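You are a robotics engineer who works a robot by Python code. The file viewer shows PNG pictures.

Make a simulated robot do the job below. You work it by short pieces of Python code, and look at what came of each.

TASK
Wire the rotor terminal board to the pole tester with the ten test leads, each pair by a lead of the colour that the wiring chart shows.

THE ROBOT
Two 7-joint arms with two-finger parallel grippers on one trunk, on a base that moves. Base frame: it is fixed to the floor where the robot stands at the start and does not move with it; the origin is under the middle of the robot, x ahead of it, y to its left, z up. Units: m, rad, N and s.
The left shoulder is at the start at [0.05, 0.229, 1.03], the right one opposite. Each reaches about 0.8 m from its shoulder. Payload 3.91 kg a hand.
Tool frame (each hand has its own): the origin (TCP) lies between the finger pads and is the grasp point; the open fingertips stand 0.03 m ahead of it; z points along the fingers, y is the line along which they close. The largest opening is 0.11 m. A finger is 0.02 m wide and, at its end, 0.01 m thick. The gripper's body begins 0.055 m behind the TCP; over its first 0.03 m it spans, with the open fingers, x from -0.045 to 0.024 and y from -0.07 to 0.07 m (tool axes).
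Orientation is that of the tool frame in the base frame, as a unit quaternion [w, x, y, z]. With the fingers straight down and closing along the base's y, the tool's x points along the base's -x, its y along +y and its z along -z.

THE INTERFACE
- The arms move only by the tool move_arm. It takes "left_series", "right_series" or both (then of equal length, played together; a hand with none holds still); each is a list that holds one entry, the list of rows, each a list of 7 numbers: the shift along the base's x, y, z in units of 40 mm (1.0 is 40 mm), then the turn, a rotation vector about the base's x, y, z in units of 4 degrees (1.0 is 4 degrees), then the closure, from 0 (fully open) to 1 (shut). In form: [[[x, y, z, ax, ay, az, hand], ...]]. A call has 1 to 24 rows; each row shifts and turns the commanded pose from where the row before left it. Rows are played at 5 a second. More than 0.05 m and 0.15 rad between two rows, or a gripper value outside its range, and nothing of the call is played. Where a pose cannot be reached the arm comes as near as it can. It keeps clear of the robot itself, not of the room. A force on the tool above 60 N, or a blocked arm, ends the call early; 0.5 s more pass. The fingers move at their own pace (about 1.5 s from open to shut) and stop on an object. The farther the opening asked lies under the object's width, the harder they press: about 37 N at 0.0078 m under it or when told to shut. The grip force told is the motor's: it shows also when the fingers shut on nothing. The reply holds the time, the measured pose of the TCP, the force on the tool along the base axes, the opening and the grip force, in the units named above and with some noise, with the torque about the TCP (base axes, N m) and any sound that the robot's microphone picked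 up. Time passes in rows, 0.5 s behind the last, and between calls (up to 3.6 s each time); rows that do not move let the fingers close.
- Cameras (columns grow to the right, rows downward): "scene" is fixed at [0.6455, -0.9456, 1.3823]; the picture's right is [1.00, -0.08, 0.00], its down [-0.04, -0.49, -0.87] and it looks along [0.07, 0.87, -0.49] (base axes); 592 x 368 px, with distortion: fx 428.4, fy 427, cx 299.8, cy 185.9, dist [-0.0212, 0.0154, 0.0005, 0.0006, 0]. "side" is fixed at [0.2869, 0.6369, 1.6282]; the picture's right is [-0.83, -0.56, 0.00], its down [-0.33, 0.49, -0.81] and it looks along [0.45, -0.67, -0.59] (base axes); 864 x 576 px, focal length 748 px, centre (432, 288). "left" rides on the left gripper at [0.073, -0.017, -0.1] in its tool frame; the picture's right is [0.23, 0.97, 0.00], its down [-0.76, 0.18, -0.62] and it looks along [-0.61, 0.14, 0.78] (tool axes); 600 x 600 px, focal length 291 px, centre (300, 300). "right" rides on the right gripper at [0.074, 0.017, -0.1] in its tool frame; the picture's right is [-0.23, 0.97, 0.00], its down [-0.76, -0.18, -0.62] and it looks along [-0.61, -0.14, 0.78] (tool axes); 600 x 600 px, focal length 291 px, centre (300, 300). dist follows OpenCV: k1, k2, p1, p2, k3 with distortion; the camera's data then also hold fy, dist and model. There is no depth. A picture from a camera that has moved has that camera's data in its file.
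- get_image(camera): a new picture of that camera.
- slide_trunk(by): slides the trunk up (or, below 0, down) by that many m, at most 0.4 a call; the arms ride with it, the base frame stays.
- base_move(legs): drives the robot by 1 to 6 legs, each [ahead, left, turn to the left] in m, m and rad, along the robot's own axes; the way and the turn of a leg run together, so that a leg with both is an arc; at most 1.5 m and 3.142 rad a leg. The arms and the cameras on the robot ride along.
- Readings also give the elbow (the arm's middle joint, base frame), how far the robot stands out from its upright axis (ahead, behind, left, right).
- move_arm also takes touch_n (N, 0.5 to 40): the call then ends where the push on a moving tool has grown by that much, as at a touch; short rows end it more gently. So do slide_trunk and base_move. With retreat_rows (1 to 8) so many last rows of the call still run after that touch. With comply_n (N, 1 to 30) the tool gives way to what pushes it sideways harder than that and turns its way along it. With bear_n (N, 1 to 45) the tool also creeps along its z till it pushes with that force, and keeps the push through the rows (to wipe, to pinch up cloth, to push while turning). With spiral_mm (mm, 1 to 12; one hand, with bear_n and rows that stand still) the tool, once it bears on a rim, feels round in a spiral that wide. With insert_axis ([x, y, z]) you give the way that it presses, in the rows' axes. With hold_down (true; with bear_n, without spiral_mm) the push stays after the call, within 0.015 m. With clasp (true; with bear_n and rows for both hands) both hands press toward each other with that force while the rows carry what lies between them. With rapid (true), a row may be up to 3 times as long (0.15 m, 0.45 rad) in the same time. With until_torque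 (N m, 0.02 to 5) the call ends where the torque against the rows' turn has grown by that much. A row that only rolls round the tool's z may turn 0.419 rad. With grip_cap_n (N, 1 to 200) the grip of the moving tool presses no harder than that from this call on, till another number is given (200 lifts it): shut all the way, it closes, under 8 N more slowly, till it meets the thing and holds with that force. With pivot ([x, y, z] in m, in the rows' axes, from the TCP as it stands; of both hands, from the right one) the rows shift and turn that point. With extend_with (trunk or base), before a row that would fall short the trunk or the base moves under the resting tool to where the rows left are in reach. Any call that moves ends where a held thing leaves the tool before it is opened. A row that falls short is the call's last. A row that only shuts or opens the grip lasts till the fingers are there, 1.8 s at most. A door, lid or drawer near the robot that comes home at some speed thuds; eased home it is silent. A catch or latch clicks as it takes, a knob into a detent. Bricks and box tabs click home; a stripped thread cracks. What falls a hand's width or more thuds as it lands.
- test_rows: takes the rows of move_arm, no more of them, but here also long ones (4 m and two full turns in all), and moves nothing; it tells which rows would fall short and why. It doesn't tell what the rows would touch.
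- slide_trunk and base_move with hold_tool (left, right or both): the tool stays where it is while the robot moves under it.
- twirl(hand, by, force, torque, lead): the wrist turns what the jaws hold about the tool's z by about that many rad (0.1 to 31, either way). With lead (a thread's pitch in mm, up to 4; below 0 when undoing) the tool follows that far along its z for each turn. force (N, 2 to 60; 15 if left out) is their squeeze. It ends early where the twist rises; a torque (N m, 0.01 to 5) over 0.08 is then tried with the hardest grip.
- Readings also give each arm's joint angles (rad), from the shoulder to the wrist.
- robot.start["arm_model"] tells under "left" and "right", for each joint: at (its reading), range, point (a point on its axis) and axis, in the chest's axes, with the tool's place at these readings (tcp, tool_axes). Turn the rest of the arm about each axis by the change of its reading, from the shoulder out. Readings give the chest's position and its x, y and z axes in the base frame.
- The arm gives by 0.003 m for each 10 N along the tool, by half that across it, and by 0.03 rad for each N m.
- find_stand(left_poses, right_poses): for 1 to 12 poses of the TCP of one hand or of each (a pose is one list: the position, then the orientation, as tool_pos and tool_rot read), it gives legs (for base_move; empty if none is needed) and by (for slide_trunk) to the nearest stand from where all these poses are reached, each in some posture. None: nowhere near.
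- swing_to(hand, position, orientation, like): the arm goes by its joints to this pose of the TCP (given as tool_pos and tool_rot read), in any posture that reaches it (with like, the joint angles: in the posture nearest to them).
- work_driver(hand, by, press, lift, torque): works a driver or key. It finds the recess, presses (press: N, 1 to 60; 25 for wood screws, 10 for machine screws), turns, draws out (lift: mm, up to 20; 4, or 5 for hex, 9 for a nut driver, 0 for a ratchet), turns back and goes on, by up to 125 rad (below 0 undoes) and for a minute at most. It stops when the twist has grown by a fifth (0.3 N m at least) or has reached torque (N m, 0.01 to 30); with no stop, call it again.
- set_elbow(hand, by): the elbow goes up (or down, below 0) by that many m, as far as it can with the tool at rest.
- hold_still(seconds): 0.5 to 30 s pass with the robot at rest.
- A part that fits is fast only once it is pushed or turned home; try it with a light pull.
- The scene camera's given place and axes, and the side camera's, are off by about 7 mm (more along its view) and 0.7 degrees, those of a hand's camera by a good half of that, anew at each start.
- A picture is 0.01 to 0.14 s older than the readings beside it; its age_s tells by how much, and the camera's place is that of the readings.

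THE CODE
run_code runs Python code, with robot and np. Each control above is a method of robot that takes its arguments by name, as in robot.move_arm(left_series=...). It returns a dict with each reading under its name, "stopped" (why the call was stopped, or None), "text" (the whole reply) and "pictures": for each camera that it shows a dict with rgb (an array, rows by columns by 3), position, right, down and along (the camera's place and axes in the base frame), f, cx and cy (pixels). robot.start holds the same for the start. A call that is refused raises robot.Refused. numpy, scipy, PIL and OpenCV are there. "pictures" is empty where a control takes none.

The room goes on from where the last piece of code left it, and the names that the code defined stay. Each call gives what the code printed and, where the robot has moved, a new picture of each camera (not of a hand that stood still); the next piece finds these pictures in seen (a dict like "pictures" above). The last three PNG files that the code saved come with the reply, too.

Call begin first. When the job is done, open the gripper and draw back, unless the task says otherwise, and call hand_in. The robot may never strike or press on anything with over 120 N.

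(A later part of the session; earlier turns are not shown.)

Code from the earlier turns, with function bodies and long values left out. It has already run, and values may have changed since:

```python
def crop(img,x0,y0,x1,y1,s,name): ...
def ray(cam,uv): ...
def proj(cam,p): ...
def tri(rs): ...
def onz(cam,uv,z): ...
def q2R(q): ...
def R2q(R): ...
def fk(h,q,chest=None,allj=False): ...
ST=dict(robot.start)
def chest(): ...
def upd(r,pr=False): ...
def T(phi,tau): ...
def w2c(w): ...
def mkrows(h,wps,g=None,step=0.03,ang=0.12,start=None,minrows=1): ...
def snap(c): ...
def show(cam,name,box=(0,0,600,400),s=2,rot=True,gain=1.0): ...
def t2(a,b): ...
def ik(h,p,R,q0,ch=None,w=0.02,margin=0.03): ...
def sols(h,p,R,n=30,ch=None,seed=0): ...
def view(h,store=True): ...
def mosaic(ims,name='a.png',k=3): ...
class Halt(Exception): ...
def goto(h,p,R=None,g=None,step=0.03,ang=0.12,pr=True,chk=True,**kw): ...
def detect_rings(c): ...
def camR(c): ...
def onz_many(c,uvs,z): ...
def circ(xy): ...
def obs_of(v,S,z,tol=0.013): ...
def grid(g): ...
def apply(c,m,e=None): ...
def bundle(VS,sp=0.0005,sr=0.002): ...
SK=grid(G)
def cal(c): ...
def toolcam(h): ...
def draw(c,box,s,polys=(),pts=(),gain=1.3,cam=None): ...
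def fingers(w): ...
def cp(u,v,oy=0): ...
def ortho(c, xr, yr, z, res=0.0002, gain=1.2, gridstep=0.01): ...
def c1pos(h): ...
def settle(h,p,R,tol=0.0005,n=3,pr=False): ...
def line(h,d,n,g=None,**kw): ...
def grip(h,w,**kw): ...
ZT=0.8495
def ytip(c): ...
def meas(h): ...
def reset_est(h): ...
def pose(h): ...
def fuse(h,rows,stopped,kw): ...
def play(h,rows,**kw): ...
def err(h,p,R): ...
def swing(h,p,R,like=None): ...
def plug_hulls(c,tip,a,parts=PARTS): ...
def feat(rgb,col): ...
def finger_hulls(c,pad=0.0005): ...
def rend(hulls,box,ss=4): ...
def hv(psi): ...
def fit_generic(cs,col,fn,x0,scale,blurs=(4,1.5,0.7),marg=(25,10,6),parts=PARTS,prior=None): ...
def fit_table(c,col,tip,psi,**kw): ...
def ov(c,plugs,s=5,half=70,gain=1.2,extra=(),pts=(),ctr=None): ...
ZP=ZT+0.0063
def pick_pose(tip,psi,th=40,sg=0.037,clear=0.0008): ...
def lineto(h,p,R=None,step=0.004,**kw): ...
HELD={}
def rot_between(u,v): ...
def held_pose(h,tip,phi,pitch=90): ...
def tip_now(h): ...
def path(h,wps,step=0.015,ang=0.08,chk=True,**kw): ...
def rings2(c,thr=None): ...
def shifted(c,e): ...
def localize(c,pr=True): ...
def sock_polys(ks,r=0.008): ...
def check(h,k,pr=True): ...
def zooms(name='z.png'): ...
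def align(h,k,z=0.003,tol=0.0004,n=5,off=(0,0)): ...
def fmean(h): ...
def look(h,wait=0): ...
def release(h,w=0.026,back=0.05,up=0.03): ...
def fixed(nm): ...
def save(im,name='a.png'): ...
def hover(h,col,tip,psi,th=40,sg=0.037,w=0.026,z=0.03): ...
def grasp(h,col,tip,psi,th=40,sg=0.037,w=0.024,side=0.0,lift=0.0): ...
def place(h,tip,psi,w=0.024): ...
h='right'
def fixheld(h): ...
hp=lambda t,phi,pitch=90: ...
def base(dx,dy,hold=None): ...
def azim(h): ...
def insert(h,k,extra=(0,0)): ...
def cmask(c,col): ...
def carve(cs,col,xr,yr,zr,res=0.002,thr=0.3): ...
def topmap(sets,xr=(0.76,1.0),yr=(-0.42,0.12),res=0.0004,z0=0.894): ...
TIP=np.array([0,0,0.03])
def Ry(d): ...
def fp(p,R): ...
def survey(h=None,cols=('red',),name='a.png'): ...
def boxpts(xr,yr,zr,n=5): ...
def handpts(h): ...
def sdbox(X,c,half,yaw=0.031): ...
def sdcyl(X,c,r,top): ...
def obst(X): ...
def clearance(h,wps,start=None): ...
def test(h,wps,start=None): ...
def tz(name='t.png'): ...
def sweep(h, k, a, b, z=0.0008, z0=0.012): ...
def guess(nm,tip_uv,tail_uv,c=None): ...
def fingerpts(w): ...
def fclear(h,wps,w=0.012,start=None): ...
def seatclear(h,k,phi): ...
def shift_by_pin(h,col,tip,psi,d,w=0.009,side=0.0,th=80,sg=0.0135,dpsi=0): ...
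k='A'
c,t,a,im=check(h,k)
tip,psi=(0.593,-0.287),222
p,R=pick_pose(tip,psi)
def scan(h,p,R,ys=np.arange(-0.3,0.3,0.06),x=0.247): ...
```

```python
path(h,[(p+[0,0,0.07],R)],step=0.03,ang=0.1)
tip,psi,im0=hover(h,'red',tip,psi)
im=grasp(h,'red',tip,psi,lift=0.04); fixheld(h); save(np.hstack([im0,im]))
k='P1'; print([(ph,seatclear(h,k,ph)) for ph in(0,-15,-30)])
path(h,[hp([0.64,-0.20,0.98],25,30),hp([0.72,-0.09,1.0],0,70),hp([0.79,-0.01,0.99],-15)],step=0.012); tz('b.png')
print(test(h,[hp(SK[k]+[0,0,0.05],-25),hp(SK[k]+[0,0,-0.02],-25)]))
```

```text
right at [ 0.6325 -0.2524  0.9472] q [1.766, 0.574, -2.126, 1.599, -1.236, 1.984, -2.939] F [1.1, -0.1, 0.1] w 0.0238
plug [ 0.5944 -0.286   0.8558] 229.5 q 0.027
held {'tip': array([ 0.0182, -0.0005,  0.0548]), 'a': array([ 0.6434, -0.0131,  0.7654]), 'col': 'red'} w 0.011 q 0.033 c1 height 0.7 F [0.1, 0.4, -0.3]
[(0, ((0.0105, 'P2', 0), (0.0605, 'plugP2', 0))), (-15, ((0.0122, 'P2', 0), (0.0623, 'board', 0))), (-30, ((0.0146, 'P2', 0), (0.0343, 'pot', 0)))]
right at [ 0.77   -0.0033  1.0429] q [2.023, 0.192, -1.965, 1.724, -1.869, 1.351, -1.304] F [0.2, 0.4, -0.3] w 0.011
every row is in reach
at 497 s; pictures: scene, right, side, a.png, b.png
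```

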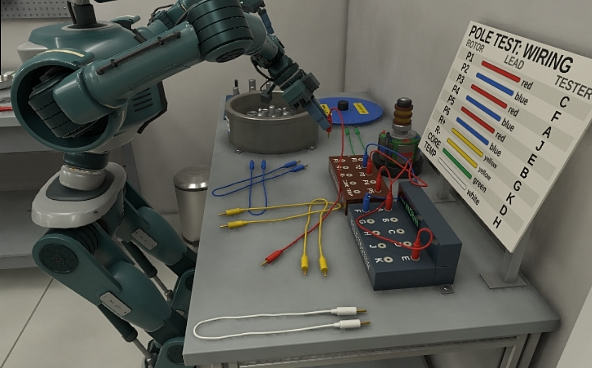

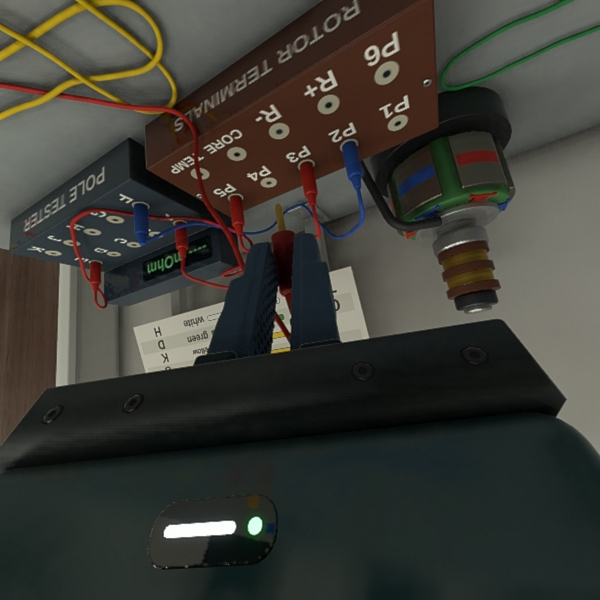

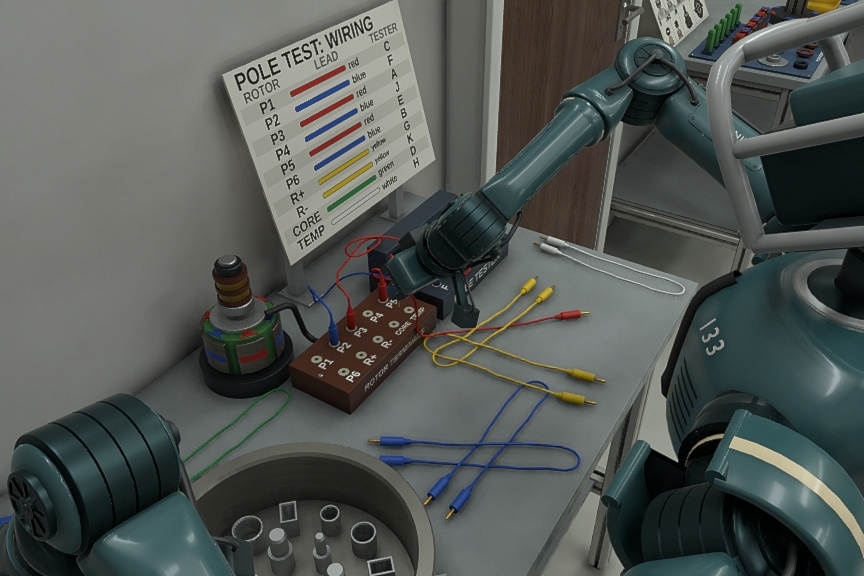

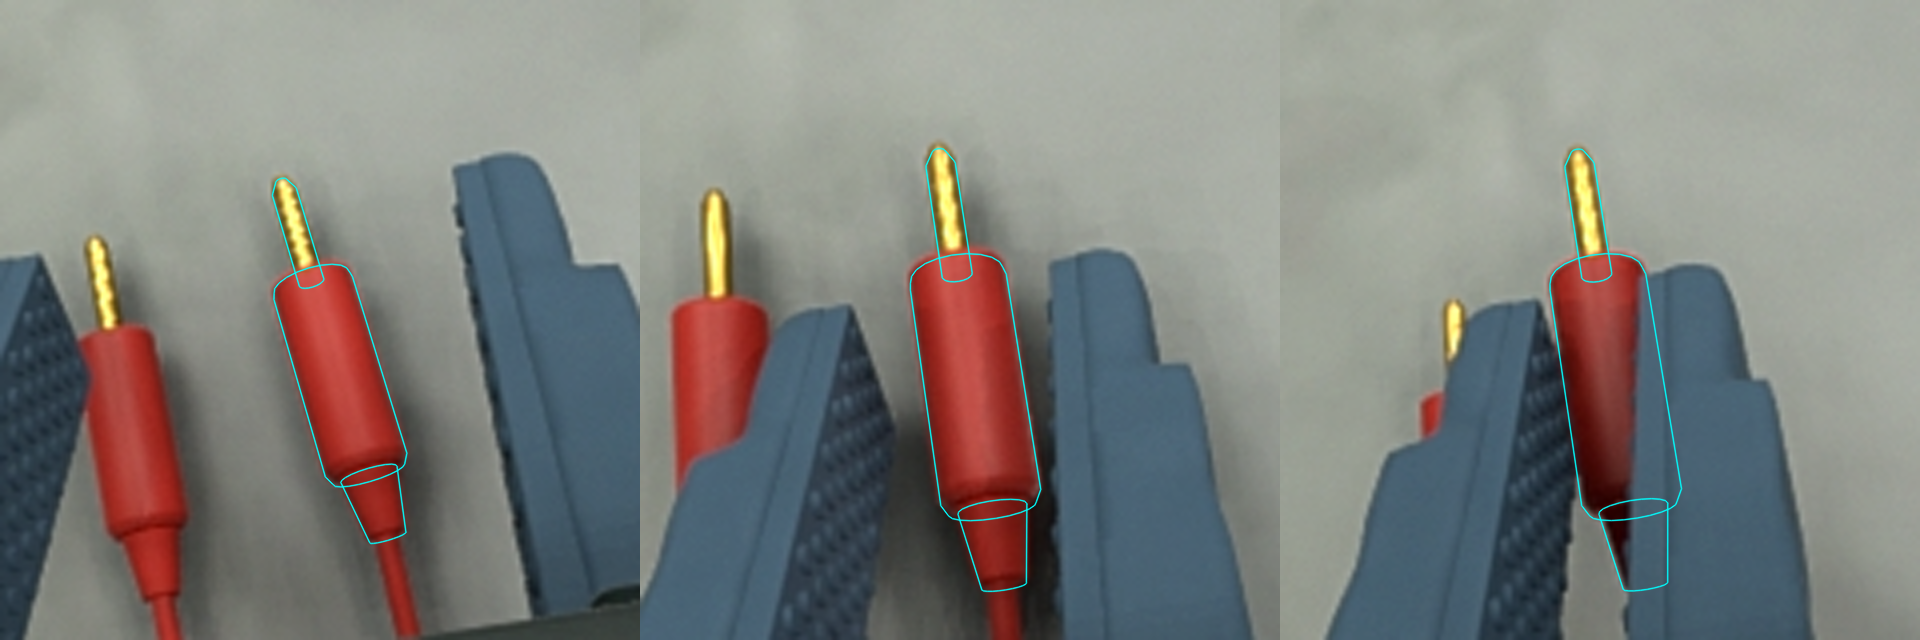

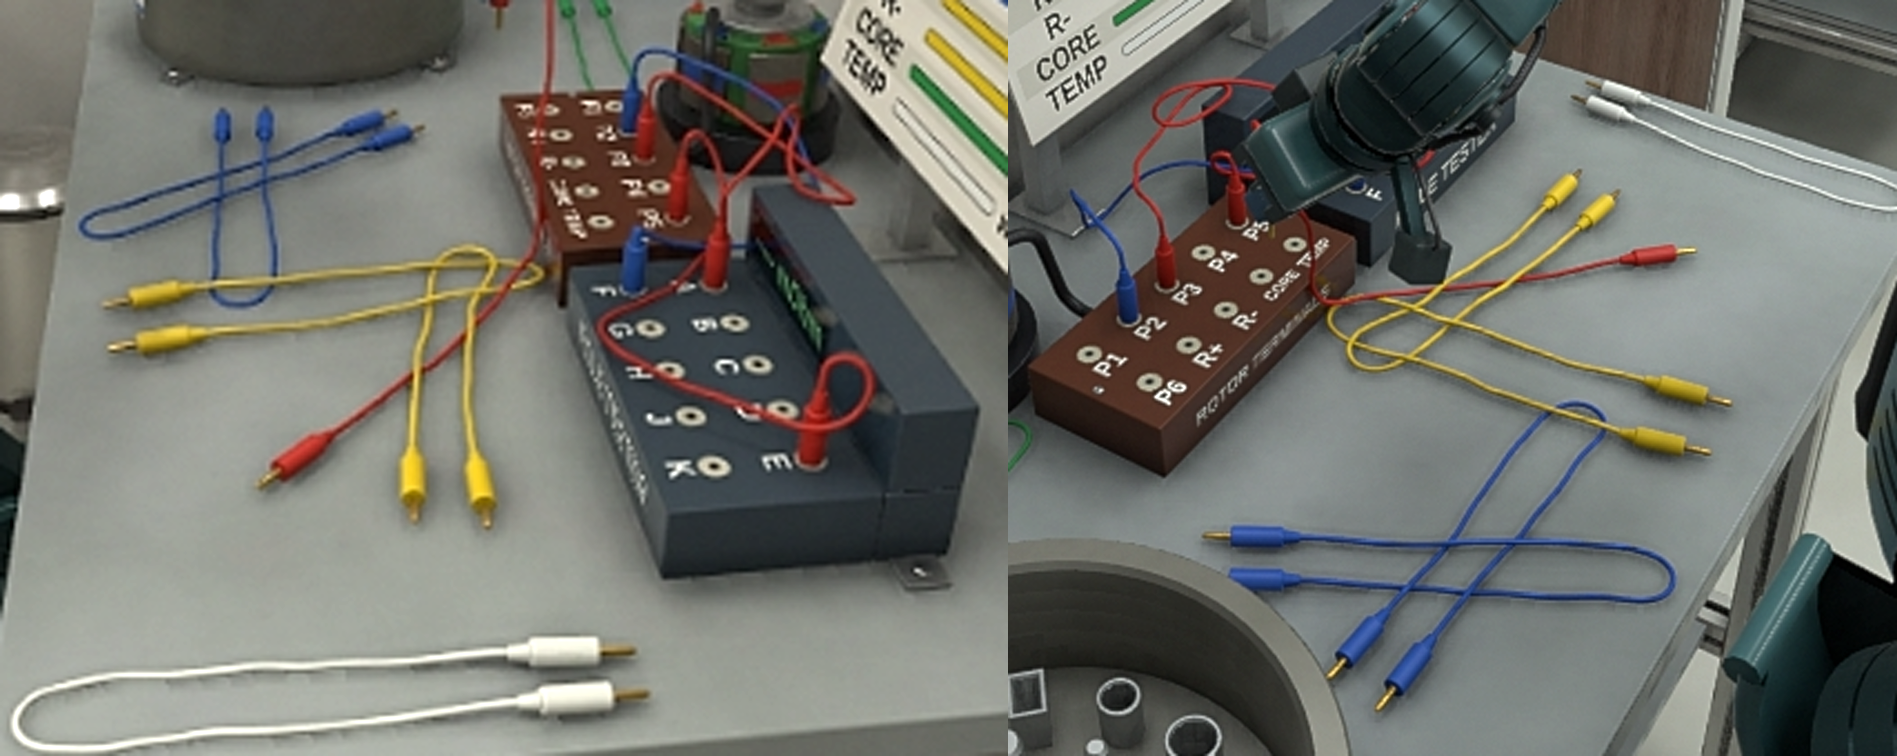

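```python
path(h,[hp([0.83,0.055,0.955],-25),hp(SK[k]+[0,0.003,0.035],-25),hp(SK[k]+[0,0,0.012],-25)],step=0.01)
c,t,a,im=check(h,k); tz('b.png'); save(im,'c.png')
```

```text
right at [0.8707 0.0709 0.9595] q [1.7, -0.244, -2.04, 0.869, -1.871, 1.279, -1.466] F [0.1, 0.9, -0.6] w 0.011
loc ['P1', 'P4', 'P6', 'Rp', 'Rm', 'CORE', 'TEMP'] d mm [ 0.3 -0.2  0.2] deg [-0.08 -0.05  0.03] rms px 0.06
tip-socket mm [ 0.5 -0.9 12.1] axis [ 0.002 -0.002 -1.   ] F [0.1, 0.9, -0.6] w 0.011
at 502 s; pictures: scene, right, side, b.png, c.png
```

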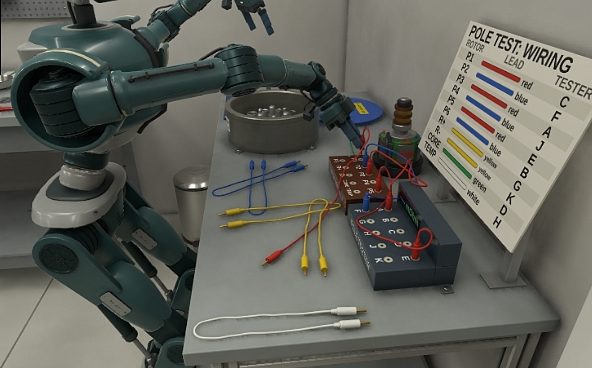

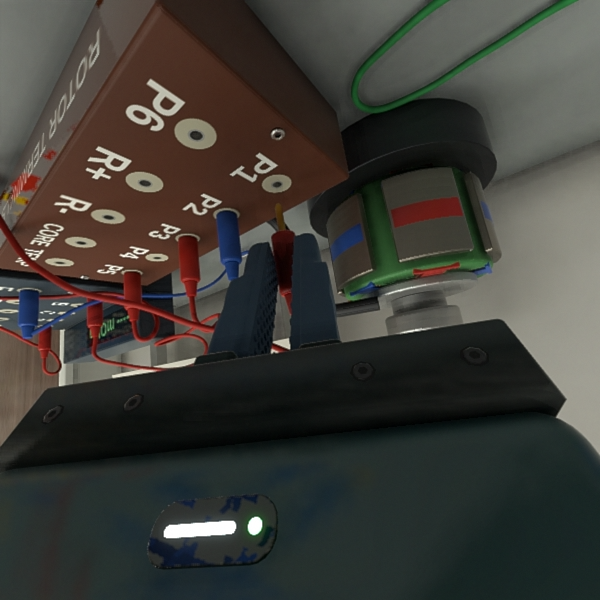

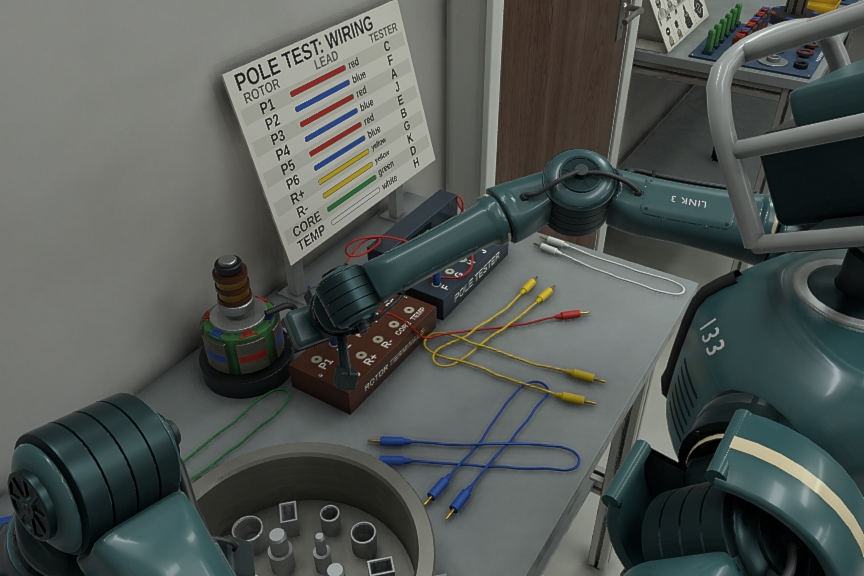

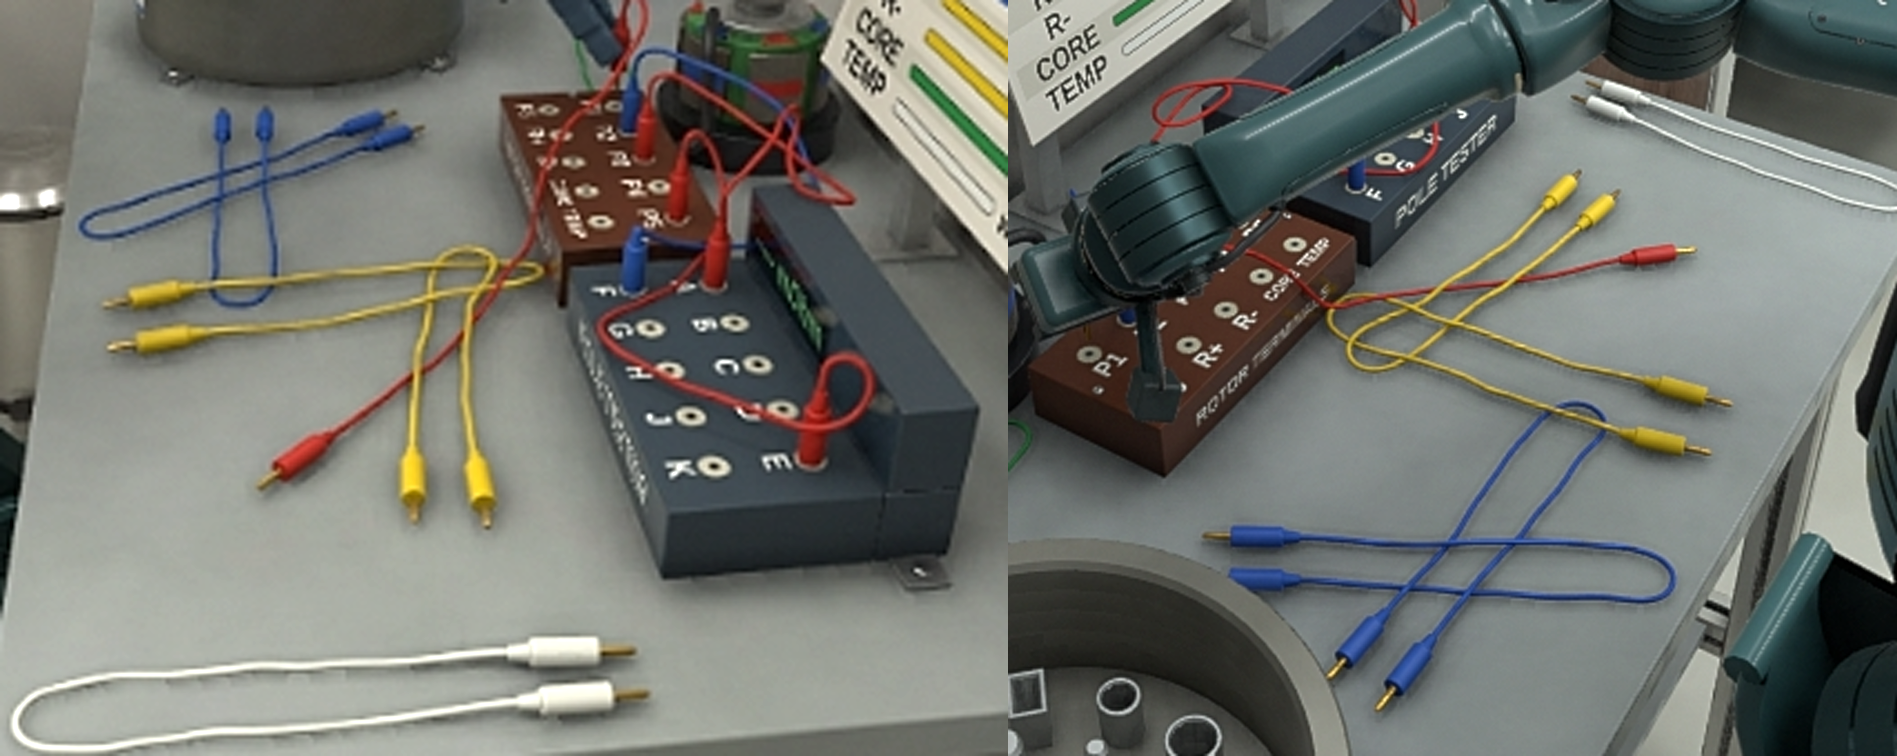

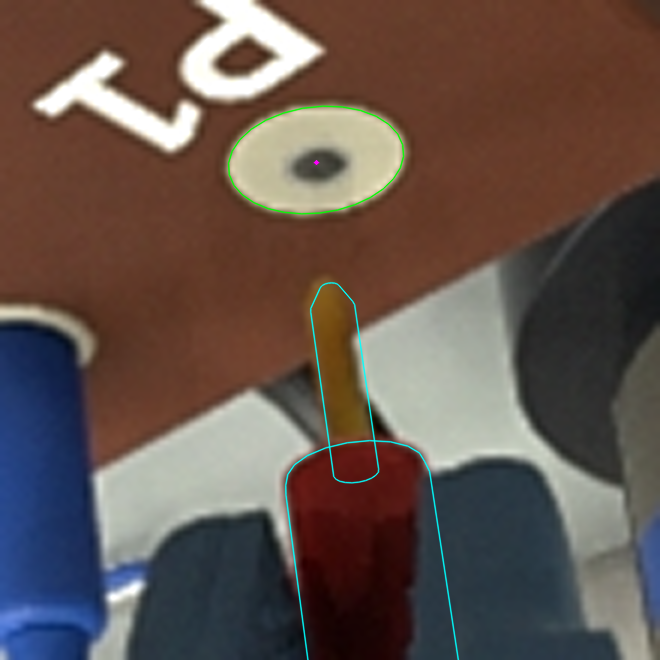

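```python
HELD[h]['tip'][1]=-0.0007
insert(h,k); release(h)
path(h,[([0.74,-0.05,1.06],T(-10,10)),([0.70,-0.26,1.04],T(-10,-10))],step=0.03,ang=0.12); grip(h,0.11)
c=look(h,0.5); save(ortho(c,(0.5,0.85),(-0.42,-0.02),ZP,0.0004,gridstep=0.05),'a.png'); tz('b.png')
```

```text
tip-target [-0.5 -0.6  9.1]
  tip-target [-0.2  1.  -0.2]
  tip-target [-0.3 -0.2 -0.5]
  entry [ 0.9 -0.7 -4.8] [-0.1, 1.7, 1.3]
   >> heard: snap
  end [  0.4  -0.1 -17.6] along/lat 0.4 0.1 F [-1.8  1.4 15.7] snap True steps 11
unloaded [1.3, 2.4, 2.5]
right at [ 0.6992 -0.2593  1.0406] q [1.927, 0.918, -1.824, 1.644, -1.225, 1.703, -2.255] F [-0.4, 0.7, 0.0] w 0.0264
at 524 s; pictures: scene, right, side, i.png, a.png, b.png
```

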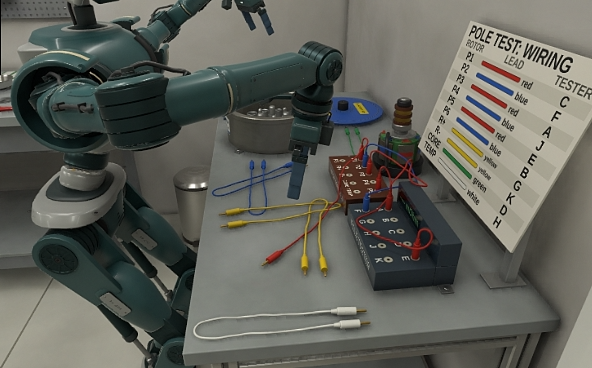

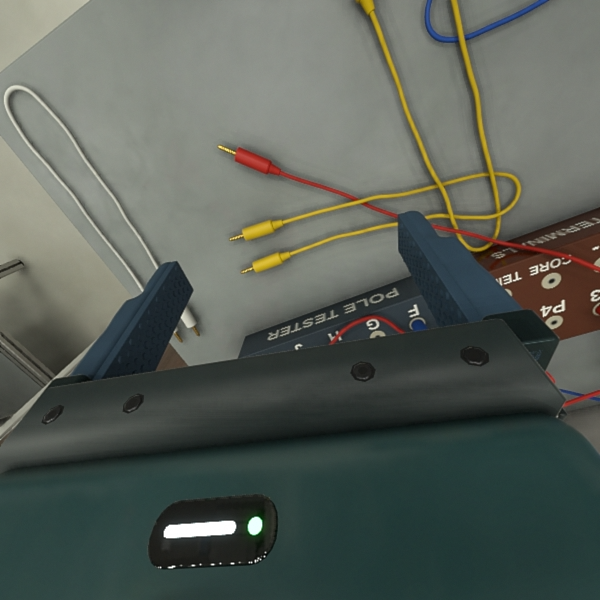

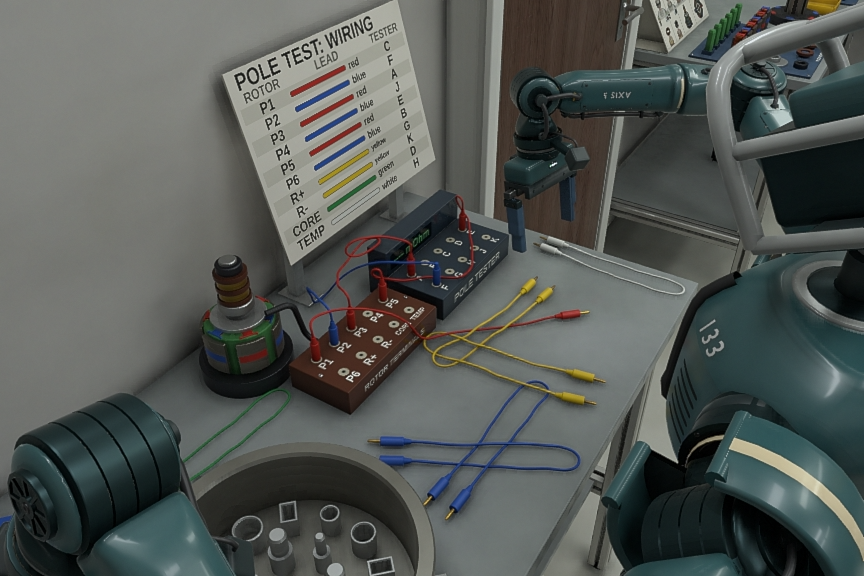

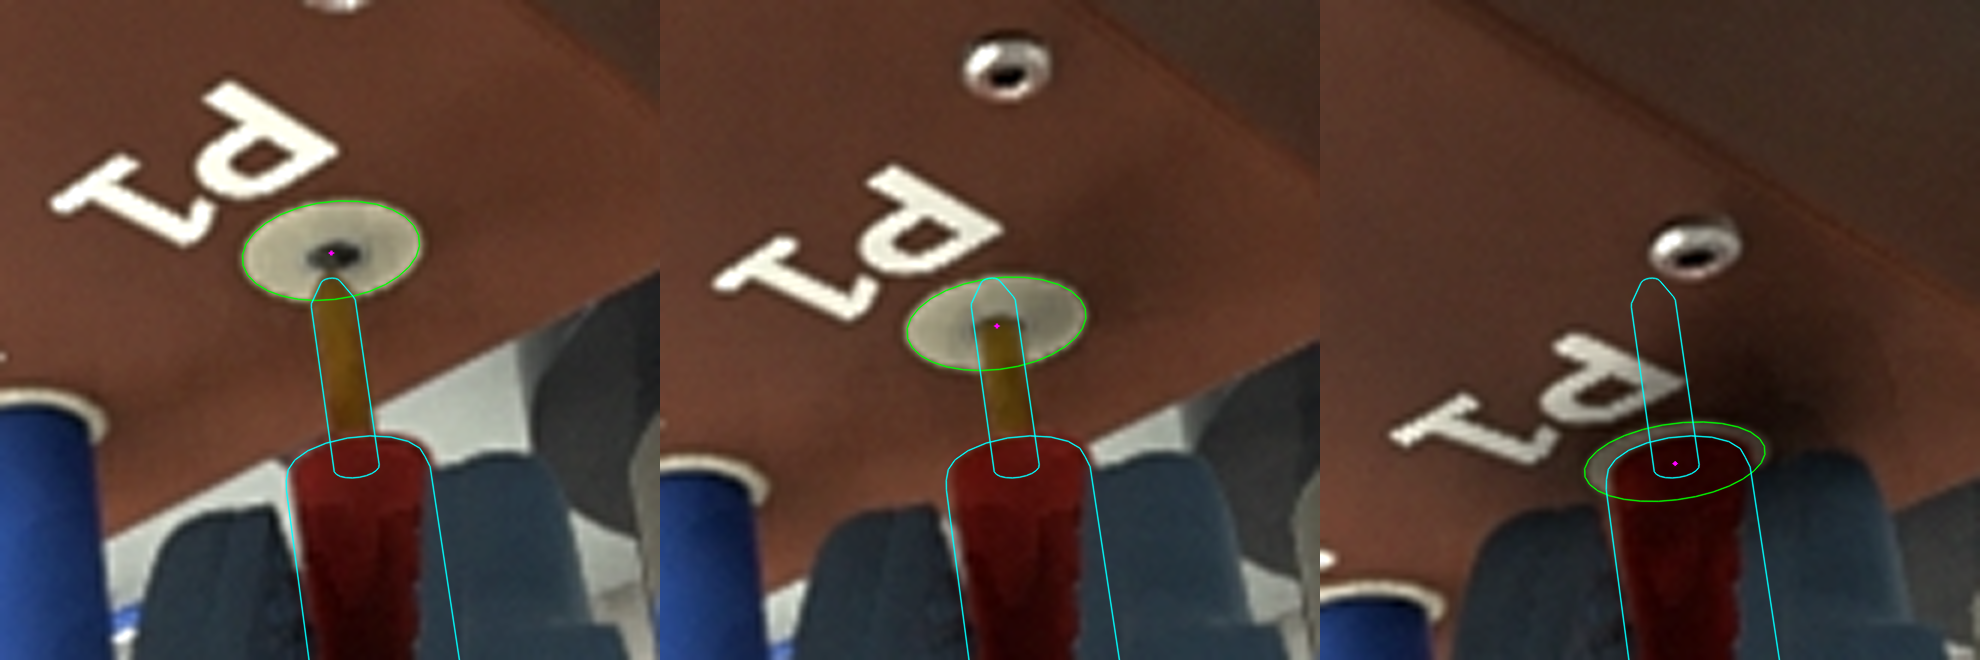

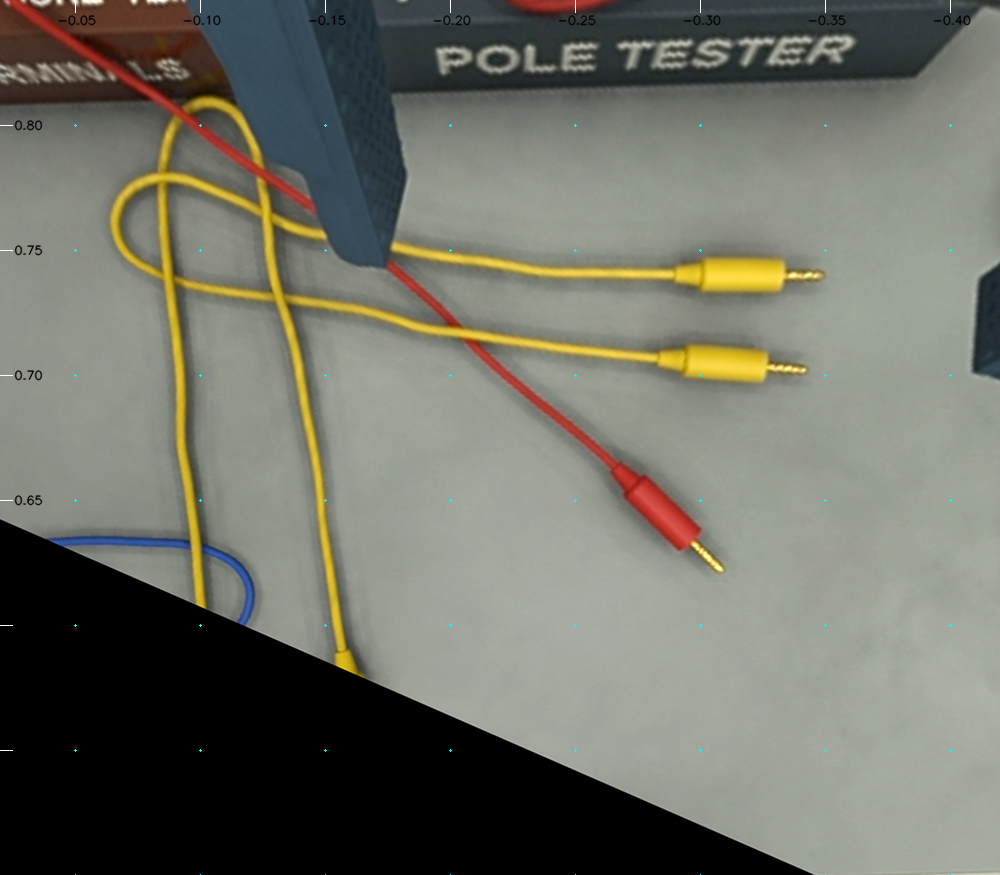

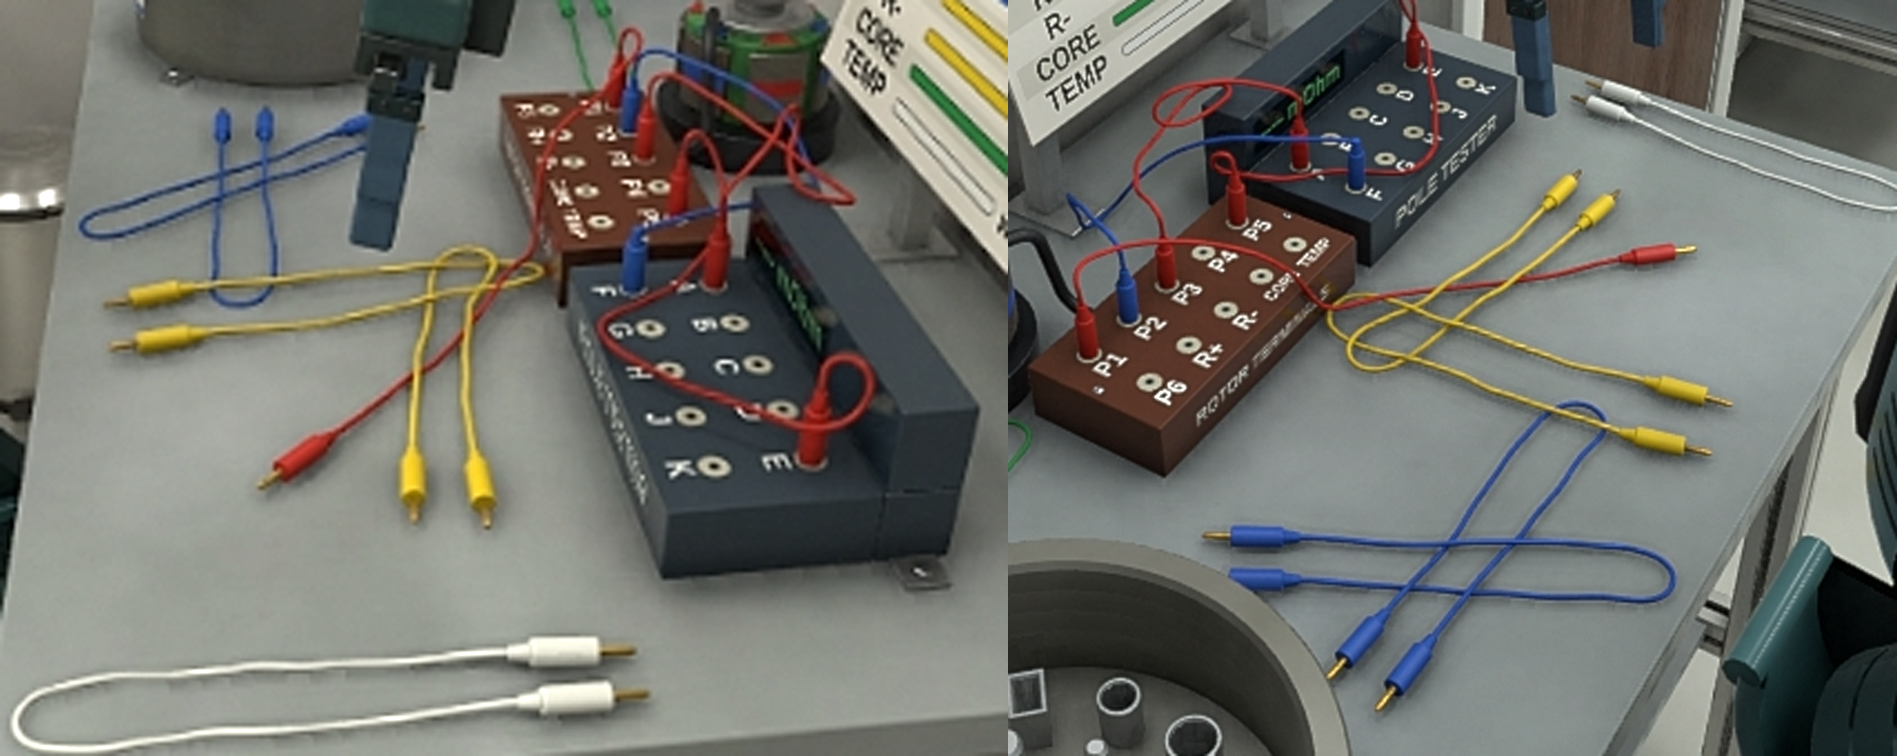

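```python
def vpose(tip,psi,flip,z=0.001,sg=0.034):
    R=T(psi-180+(180 if flip else 0),0); p=np.array([tip[0],tip[1],ZT+z])-sg*hv(psi)
    return p-R@TIP,R
def vpick(h,col,tip,psi,flip,w=0.024):
    p,R=vpose(tip,psi,flip)
    path(h,[(p+[0,0,0.08],R),(p+[0,0,0.03],R)],step=0.025,ang=0.12); grip(h,0.05)
    c=look(h,0.5); t2_,psi,qq=fit_table(c,col,tip,psi); print(t2_,psi,qq); a=ov(c,[(t2_,hv(psi))],s=4,half=80)
    if qq>0.15 or np.linalg.norm(t2_[:2]-np.array(tip)[:2])>0.012: save(a,'i.png'); raise Halt('bad fit')
    tip=t2_; p,R=vpose(tip,psi,flip); lineto(h,p+[0,0,0.015],R,step=0.008); grip(h,w)
    r=lineto(h,p,R,step=0.0015,touch_n=3)
    if r['stopped']:
        if pose(h)[0][2]-0.03-ZT>0.003: save(ov(look(h),[(tip,hv(psi))]),'i.png'); raise Halt('finger landed on something')
        line(h,[0,0,0.0007],1)
    grip(h,0.0); print('w',ST[h+'_gripper_width']); save(np.hstack([a,ov(look(h),[(tip,hv(psi))],s=4,half=80)]),'i.png')
    if not 0.010<ST[h+'_gripper_width']<0.0135: raise Halt('odd width')
def vplace(h,tip,psi,flip,via=(),w=0.022,zc=0.035):
    W=[(pose(h)[0]+[0,0,zc],pose(h)[1])]+[vpose(t,ps,flip,zc) for t,ps in via]+[vpose(tip,psi,flip,zc),vpose(tip,psi,flip,0.012)]
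    path(h,W,step=0.008,ang=0.06)
    lineto(h,*vpose(tip,psi,flip,0.0015),step=0.002,touch_n=3); grip(h,w); upd(robot.hold_still(seconds=0.8)); line(h,[0,0,0.05],8)
vpick(h,'yellow',(0.702,-0.343),266,True)
vplace(h,(0.545,-0.222),203,True,via=[((0.62,-0.31),235)]); tz('b.png')
```

```text
right at [ 0.7061 -0.3094  0.909 ] q [1.758, 1.058, -1.991, 1.737, -1.524, 1.304, -0.846] F [1.2, 0.6, 0.9] w 0.1096
[ 0.7031 -0.3417  0.8558] 265.32826443076647 0.05498971790075302
w 0.0117
right at [ 0.5758 -0.2086  0.891 ] q [1.796, 1.065, -2.084, 2.302, -1.705, 1.267, 0.829] F [-0.3, -0.2, -1.5] w 0.0116
at 545 s; pictures: scene, right, side, i.png, b.png
```

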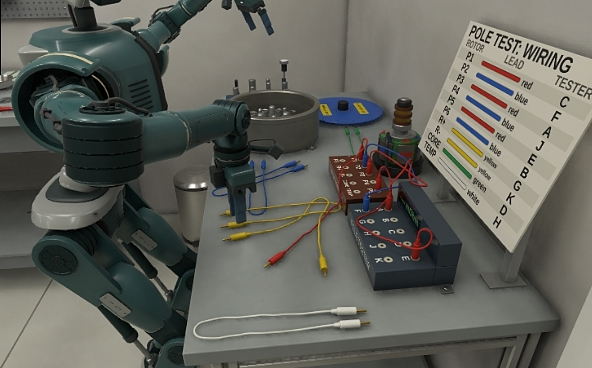

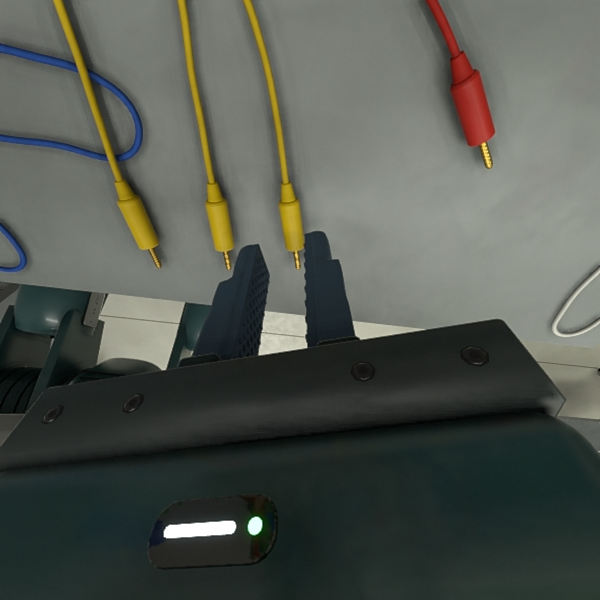

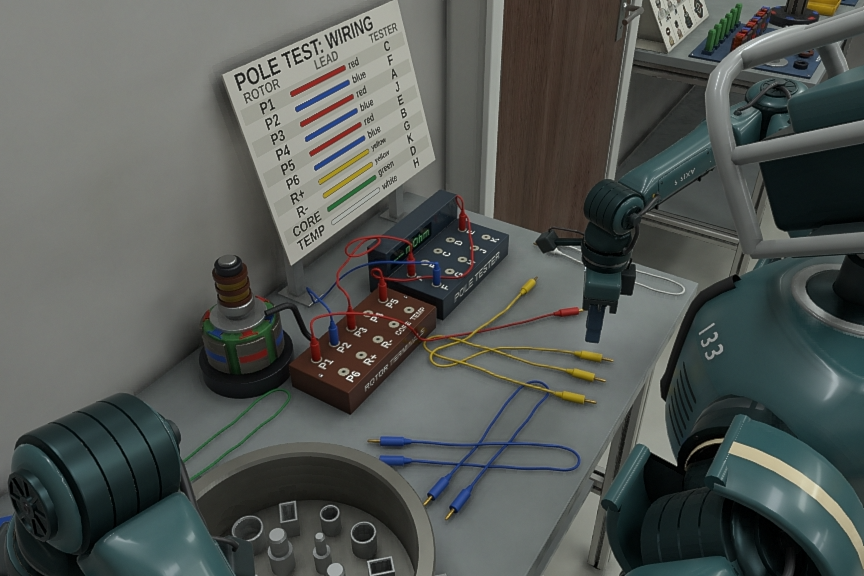

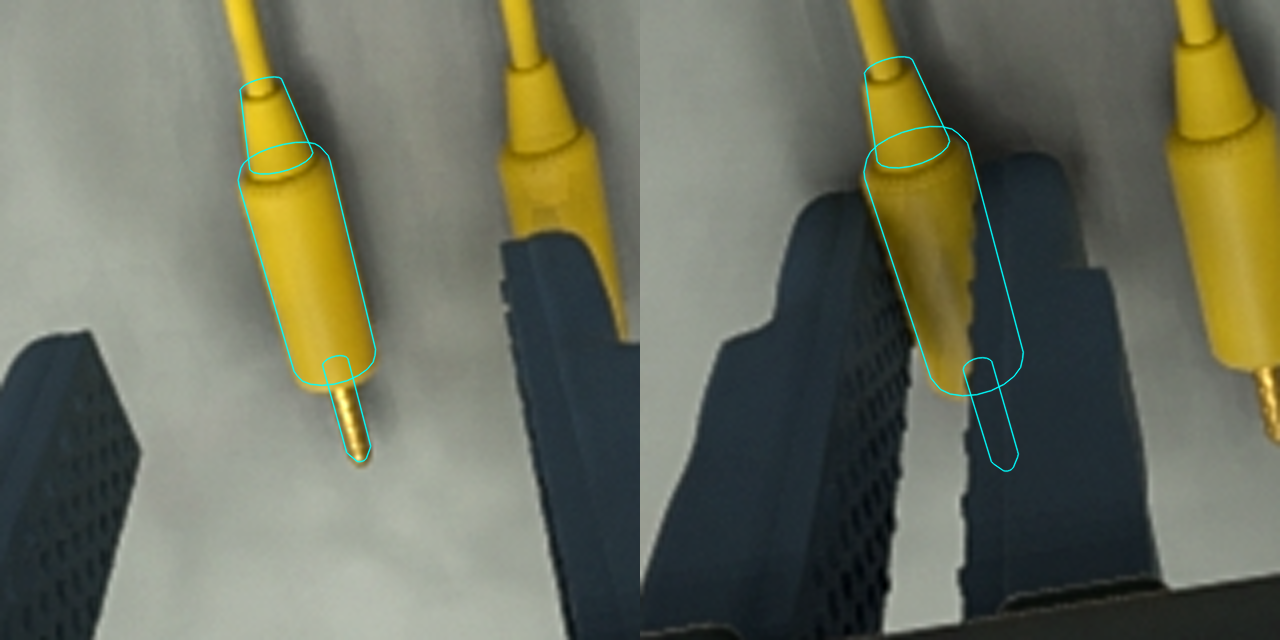

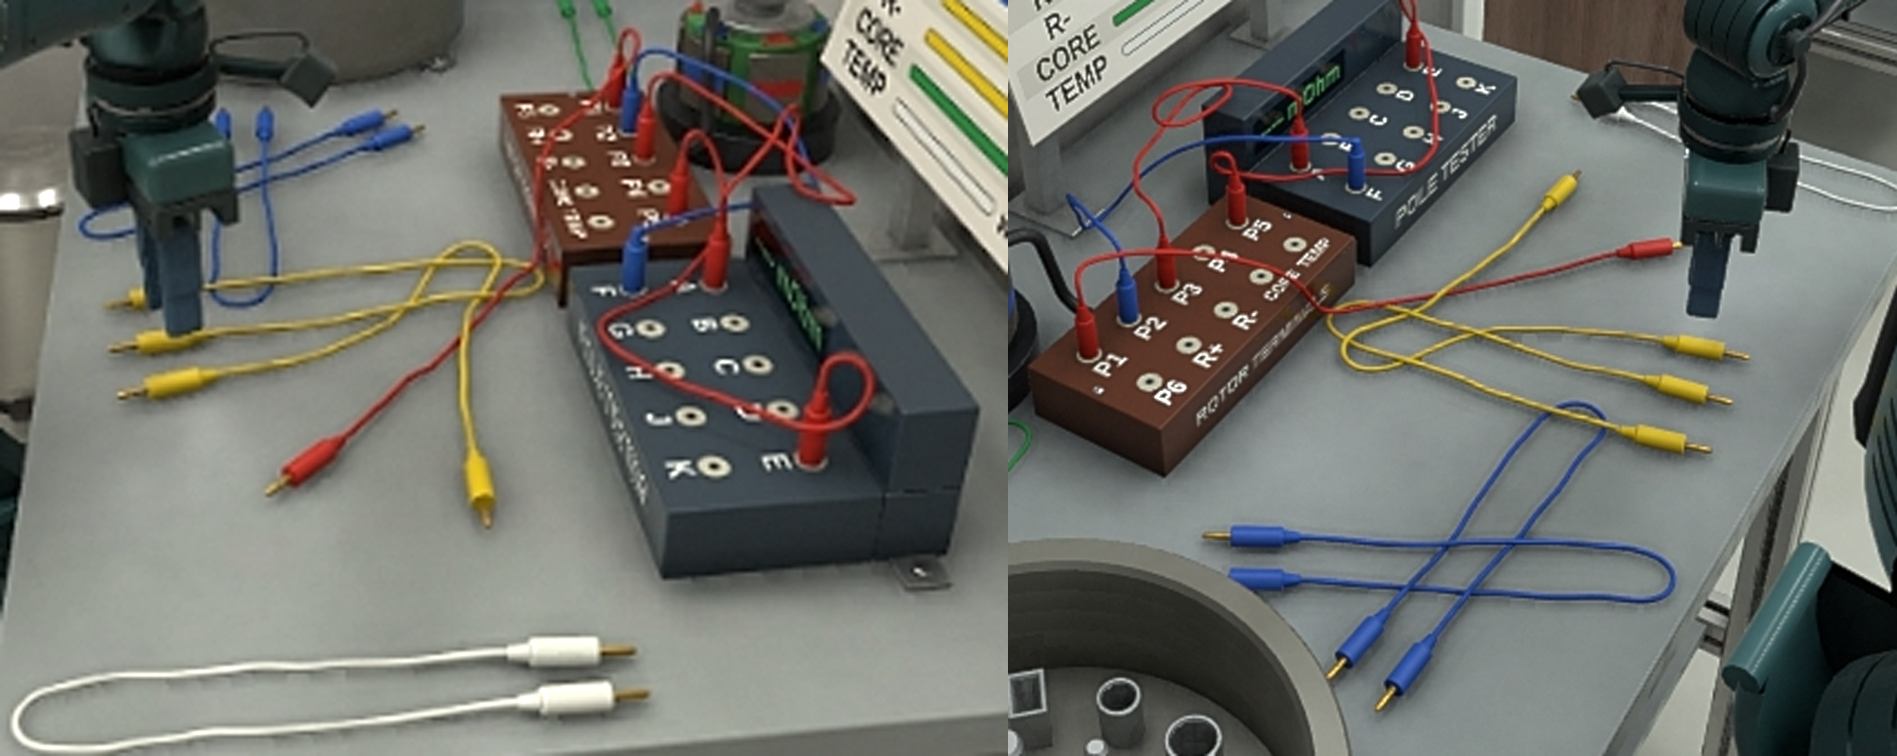

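```python
path(h,[([0.65,-0.28,0.99],T(-120,0))],step=0.03,ang=0.12)
vpick(h,'yellow',(0.740,-0.350),270,True)
vplace(h,(0.575,-0.262),211,True,via=[((0.655,-0.32),240)])
path(h,[([0.66,-0.25,1.0],T(-90,0)),([0.70,-0.25,1.04],T(-10,-10))],step=0.03,ang=0.12); grip(h,0.11)
c=look(h,0.5); save(ortho(c,(0.5,0.85),(-0.42,-0.02),ZP,0.0004,gridstep=0.05),'a.png'); tz('b.png')
```

```text
right at [ 0.6499 -0.2808  0.9905] q [1.955, 1.162, -1.92, 2.002, -1.426, 1.513, -0.239] F [0.2, -0.3, 1.3] w 0.0214
right at [ 0.7398 -0.3153  0.9108] q [1.747, 0.977, -1.965, 1.581, -1.473, 1.326, -0.995] F [-0.7, -0.1, 0.0] w 0.0214
[ 0.7411 -0.3486  0.8558] 269.80622730536896 0.04854201152920723
STOPPED: stopped in row 10 (right hand): the force on the tool changed by as much as was asked; the commanded pose now lies on the row's line, as far along as the tool got
w 0.0116
right at [ 0.6041 -0.2445  0.8913] q [1.733, 1.138, -2.019, 2.178, -1.693, 1.286, 0.508] F [0.4, 0.0, -0.2] w 0.0116
right at [ 0.7006 -0.2495  1.0394] q [1.881, 0.906, -1.758, 1.644, -1.237, 1.721, -2.225] F [0.3, -0.5, -0.3] w 0.0214
at 575 s; pictures: scene, right, side, i.png, a.png, b.png
```

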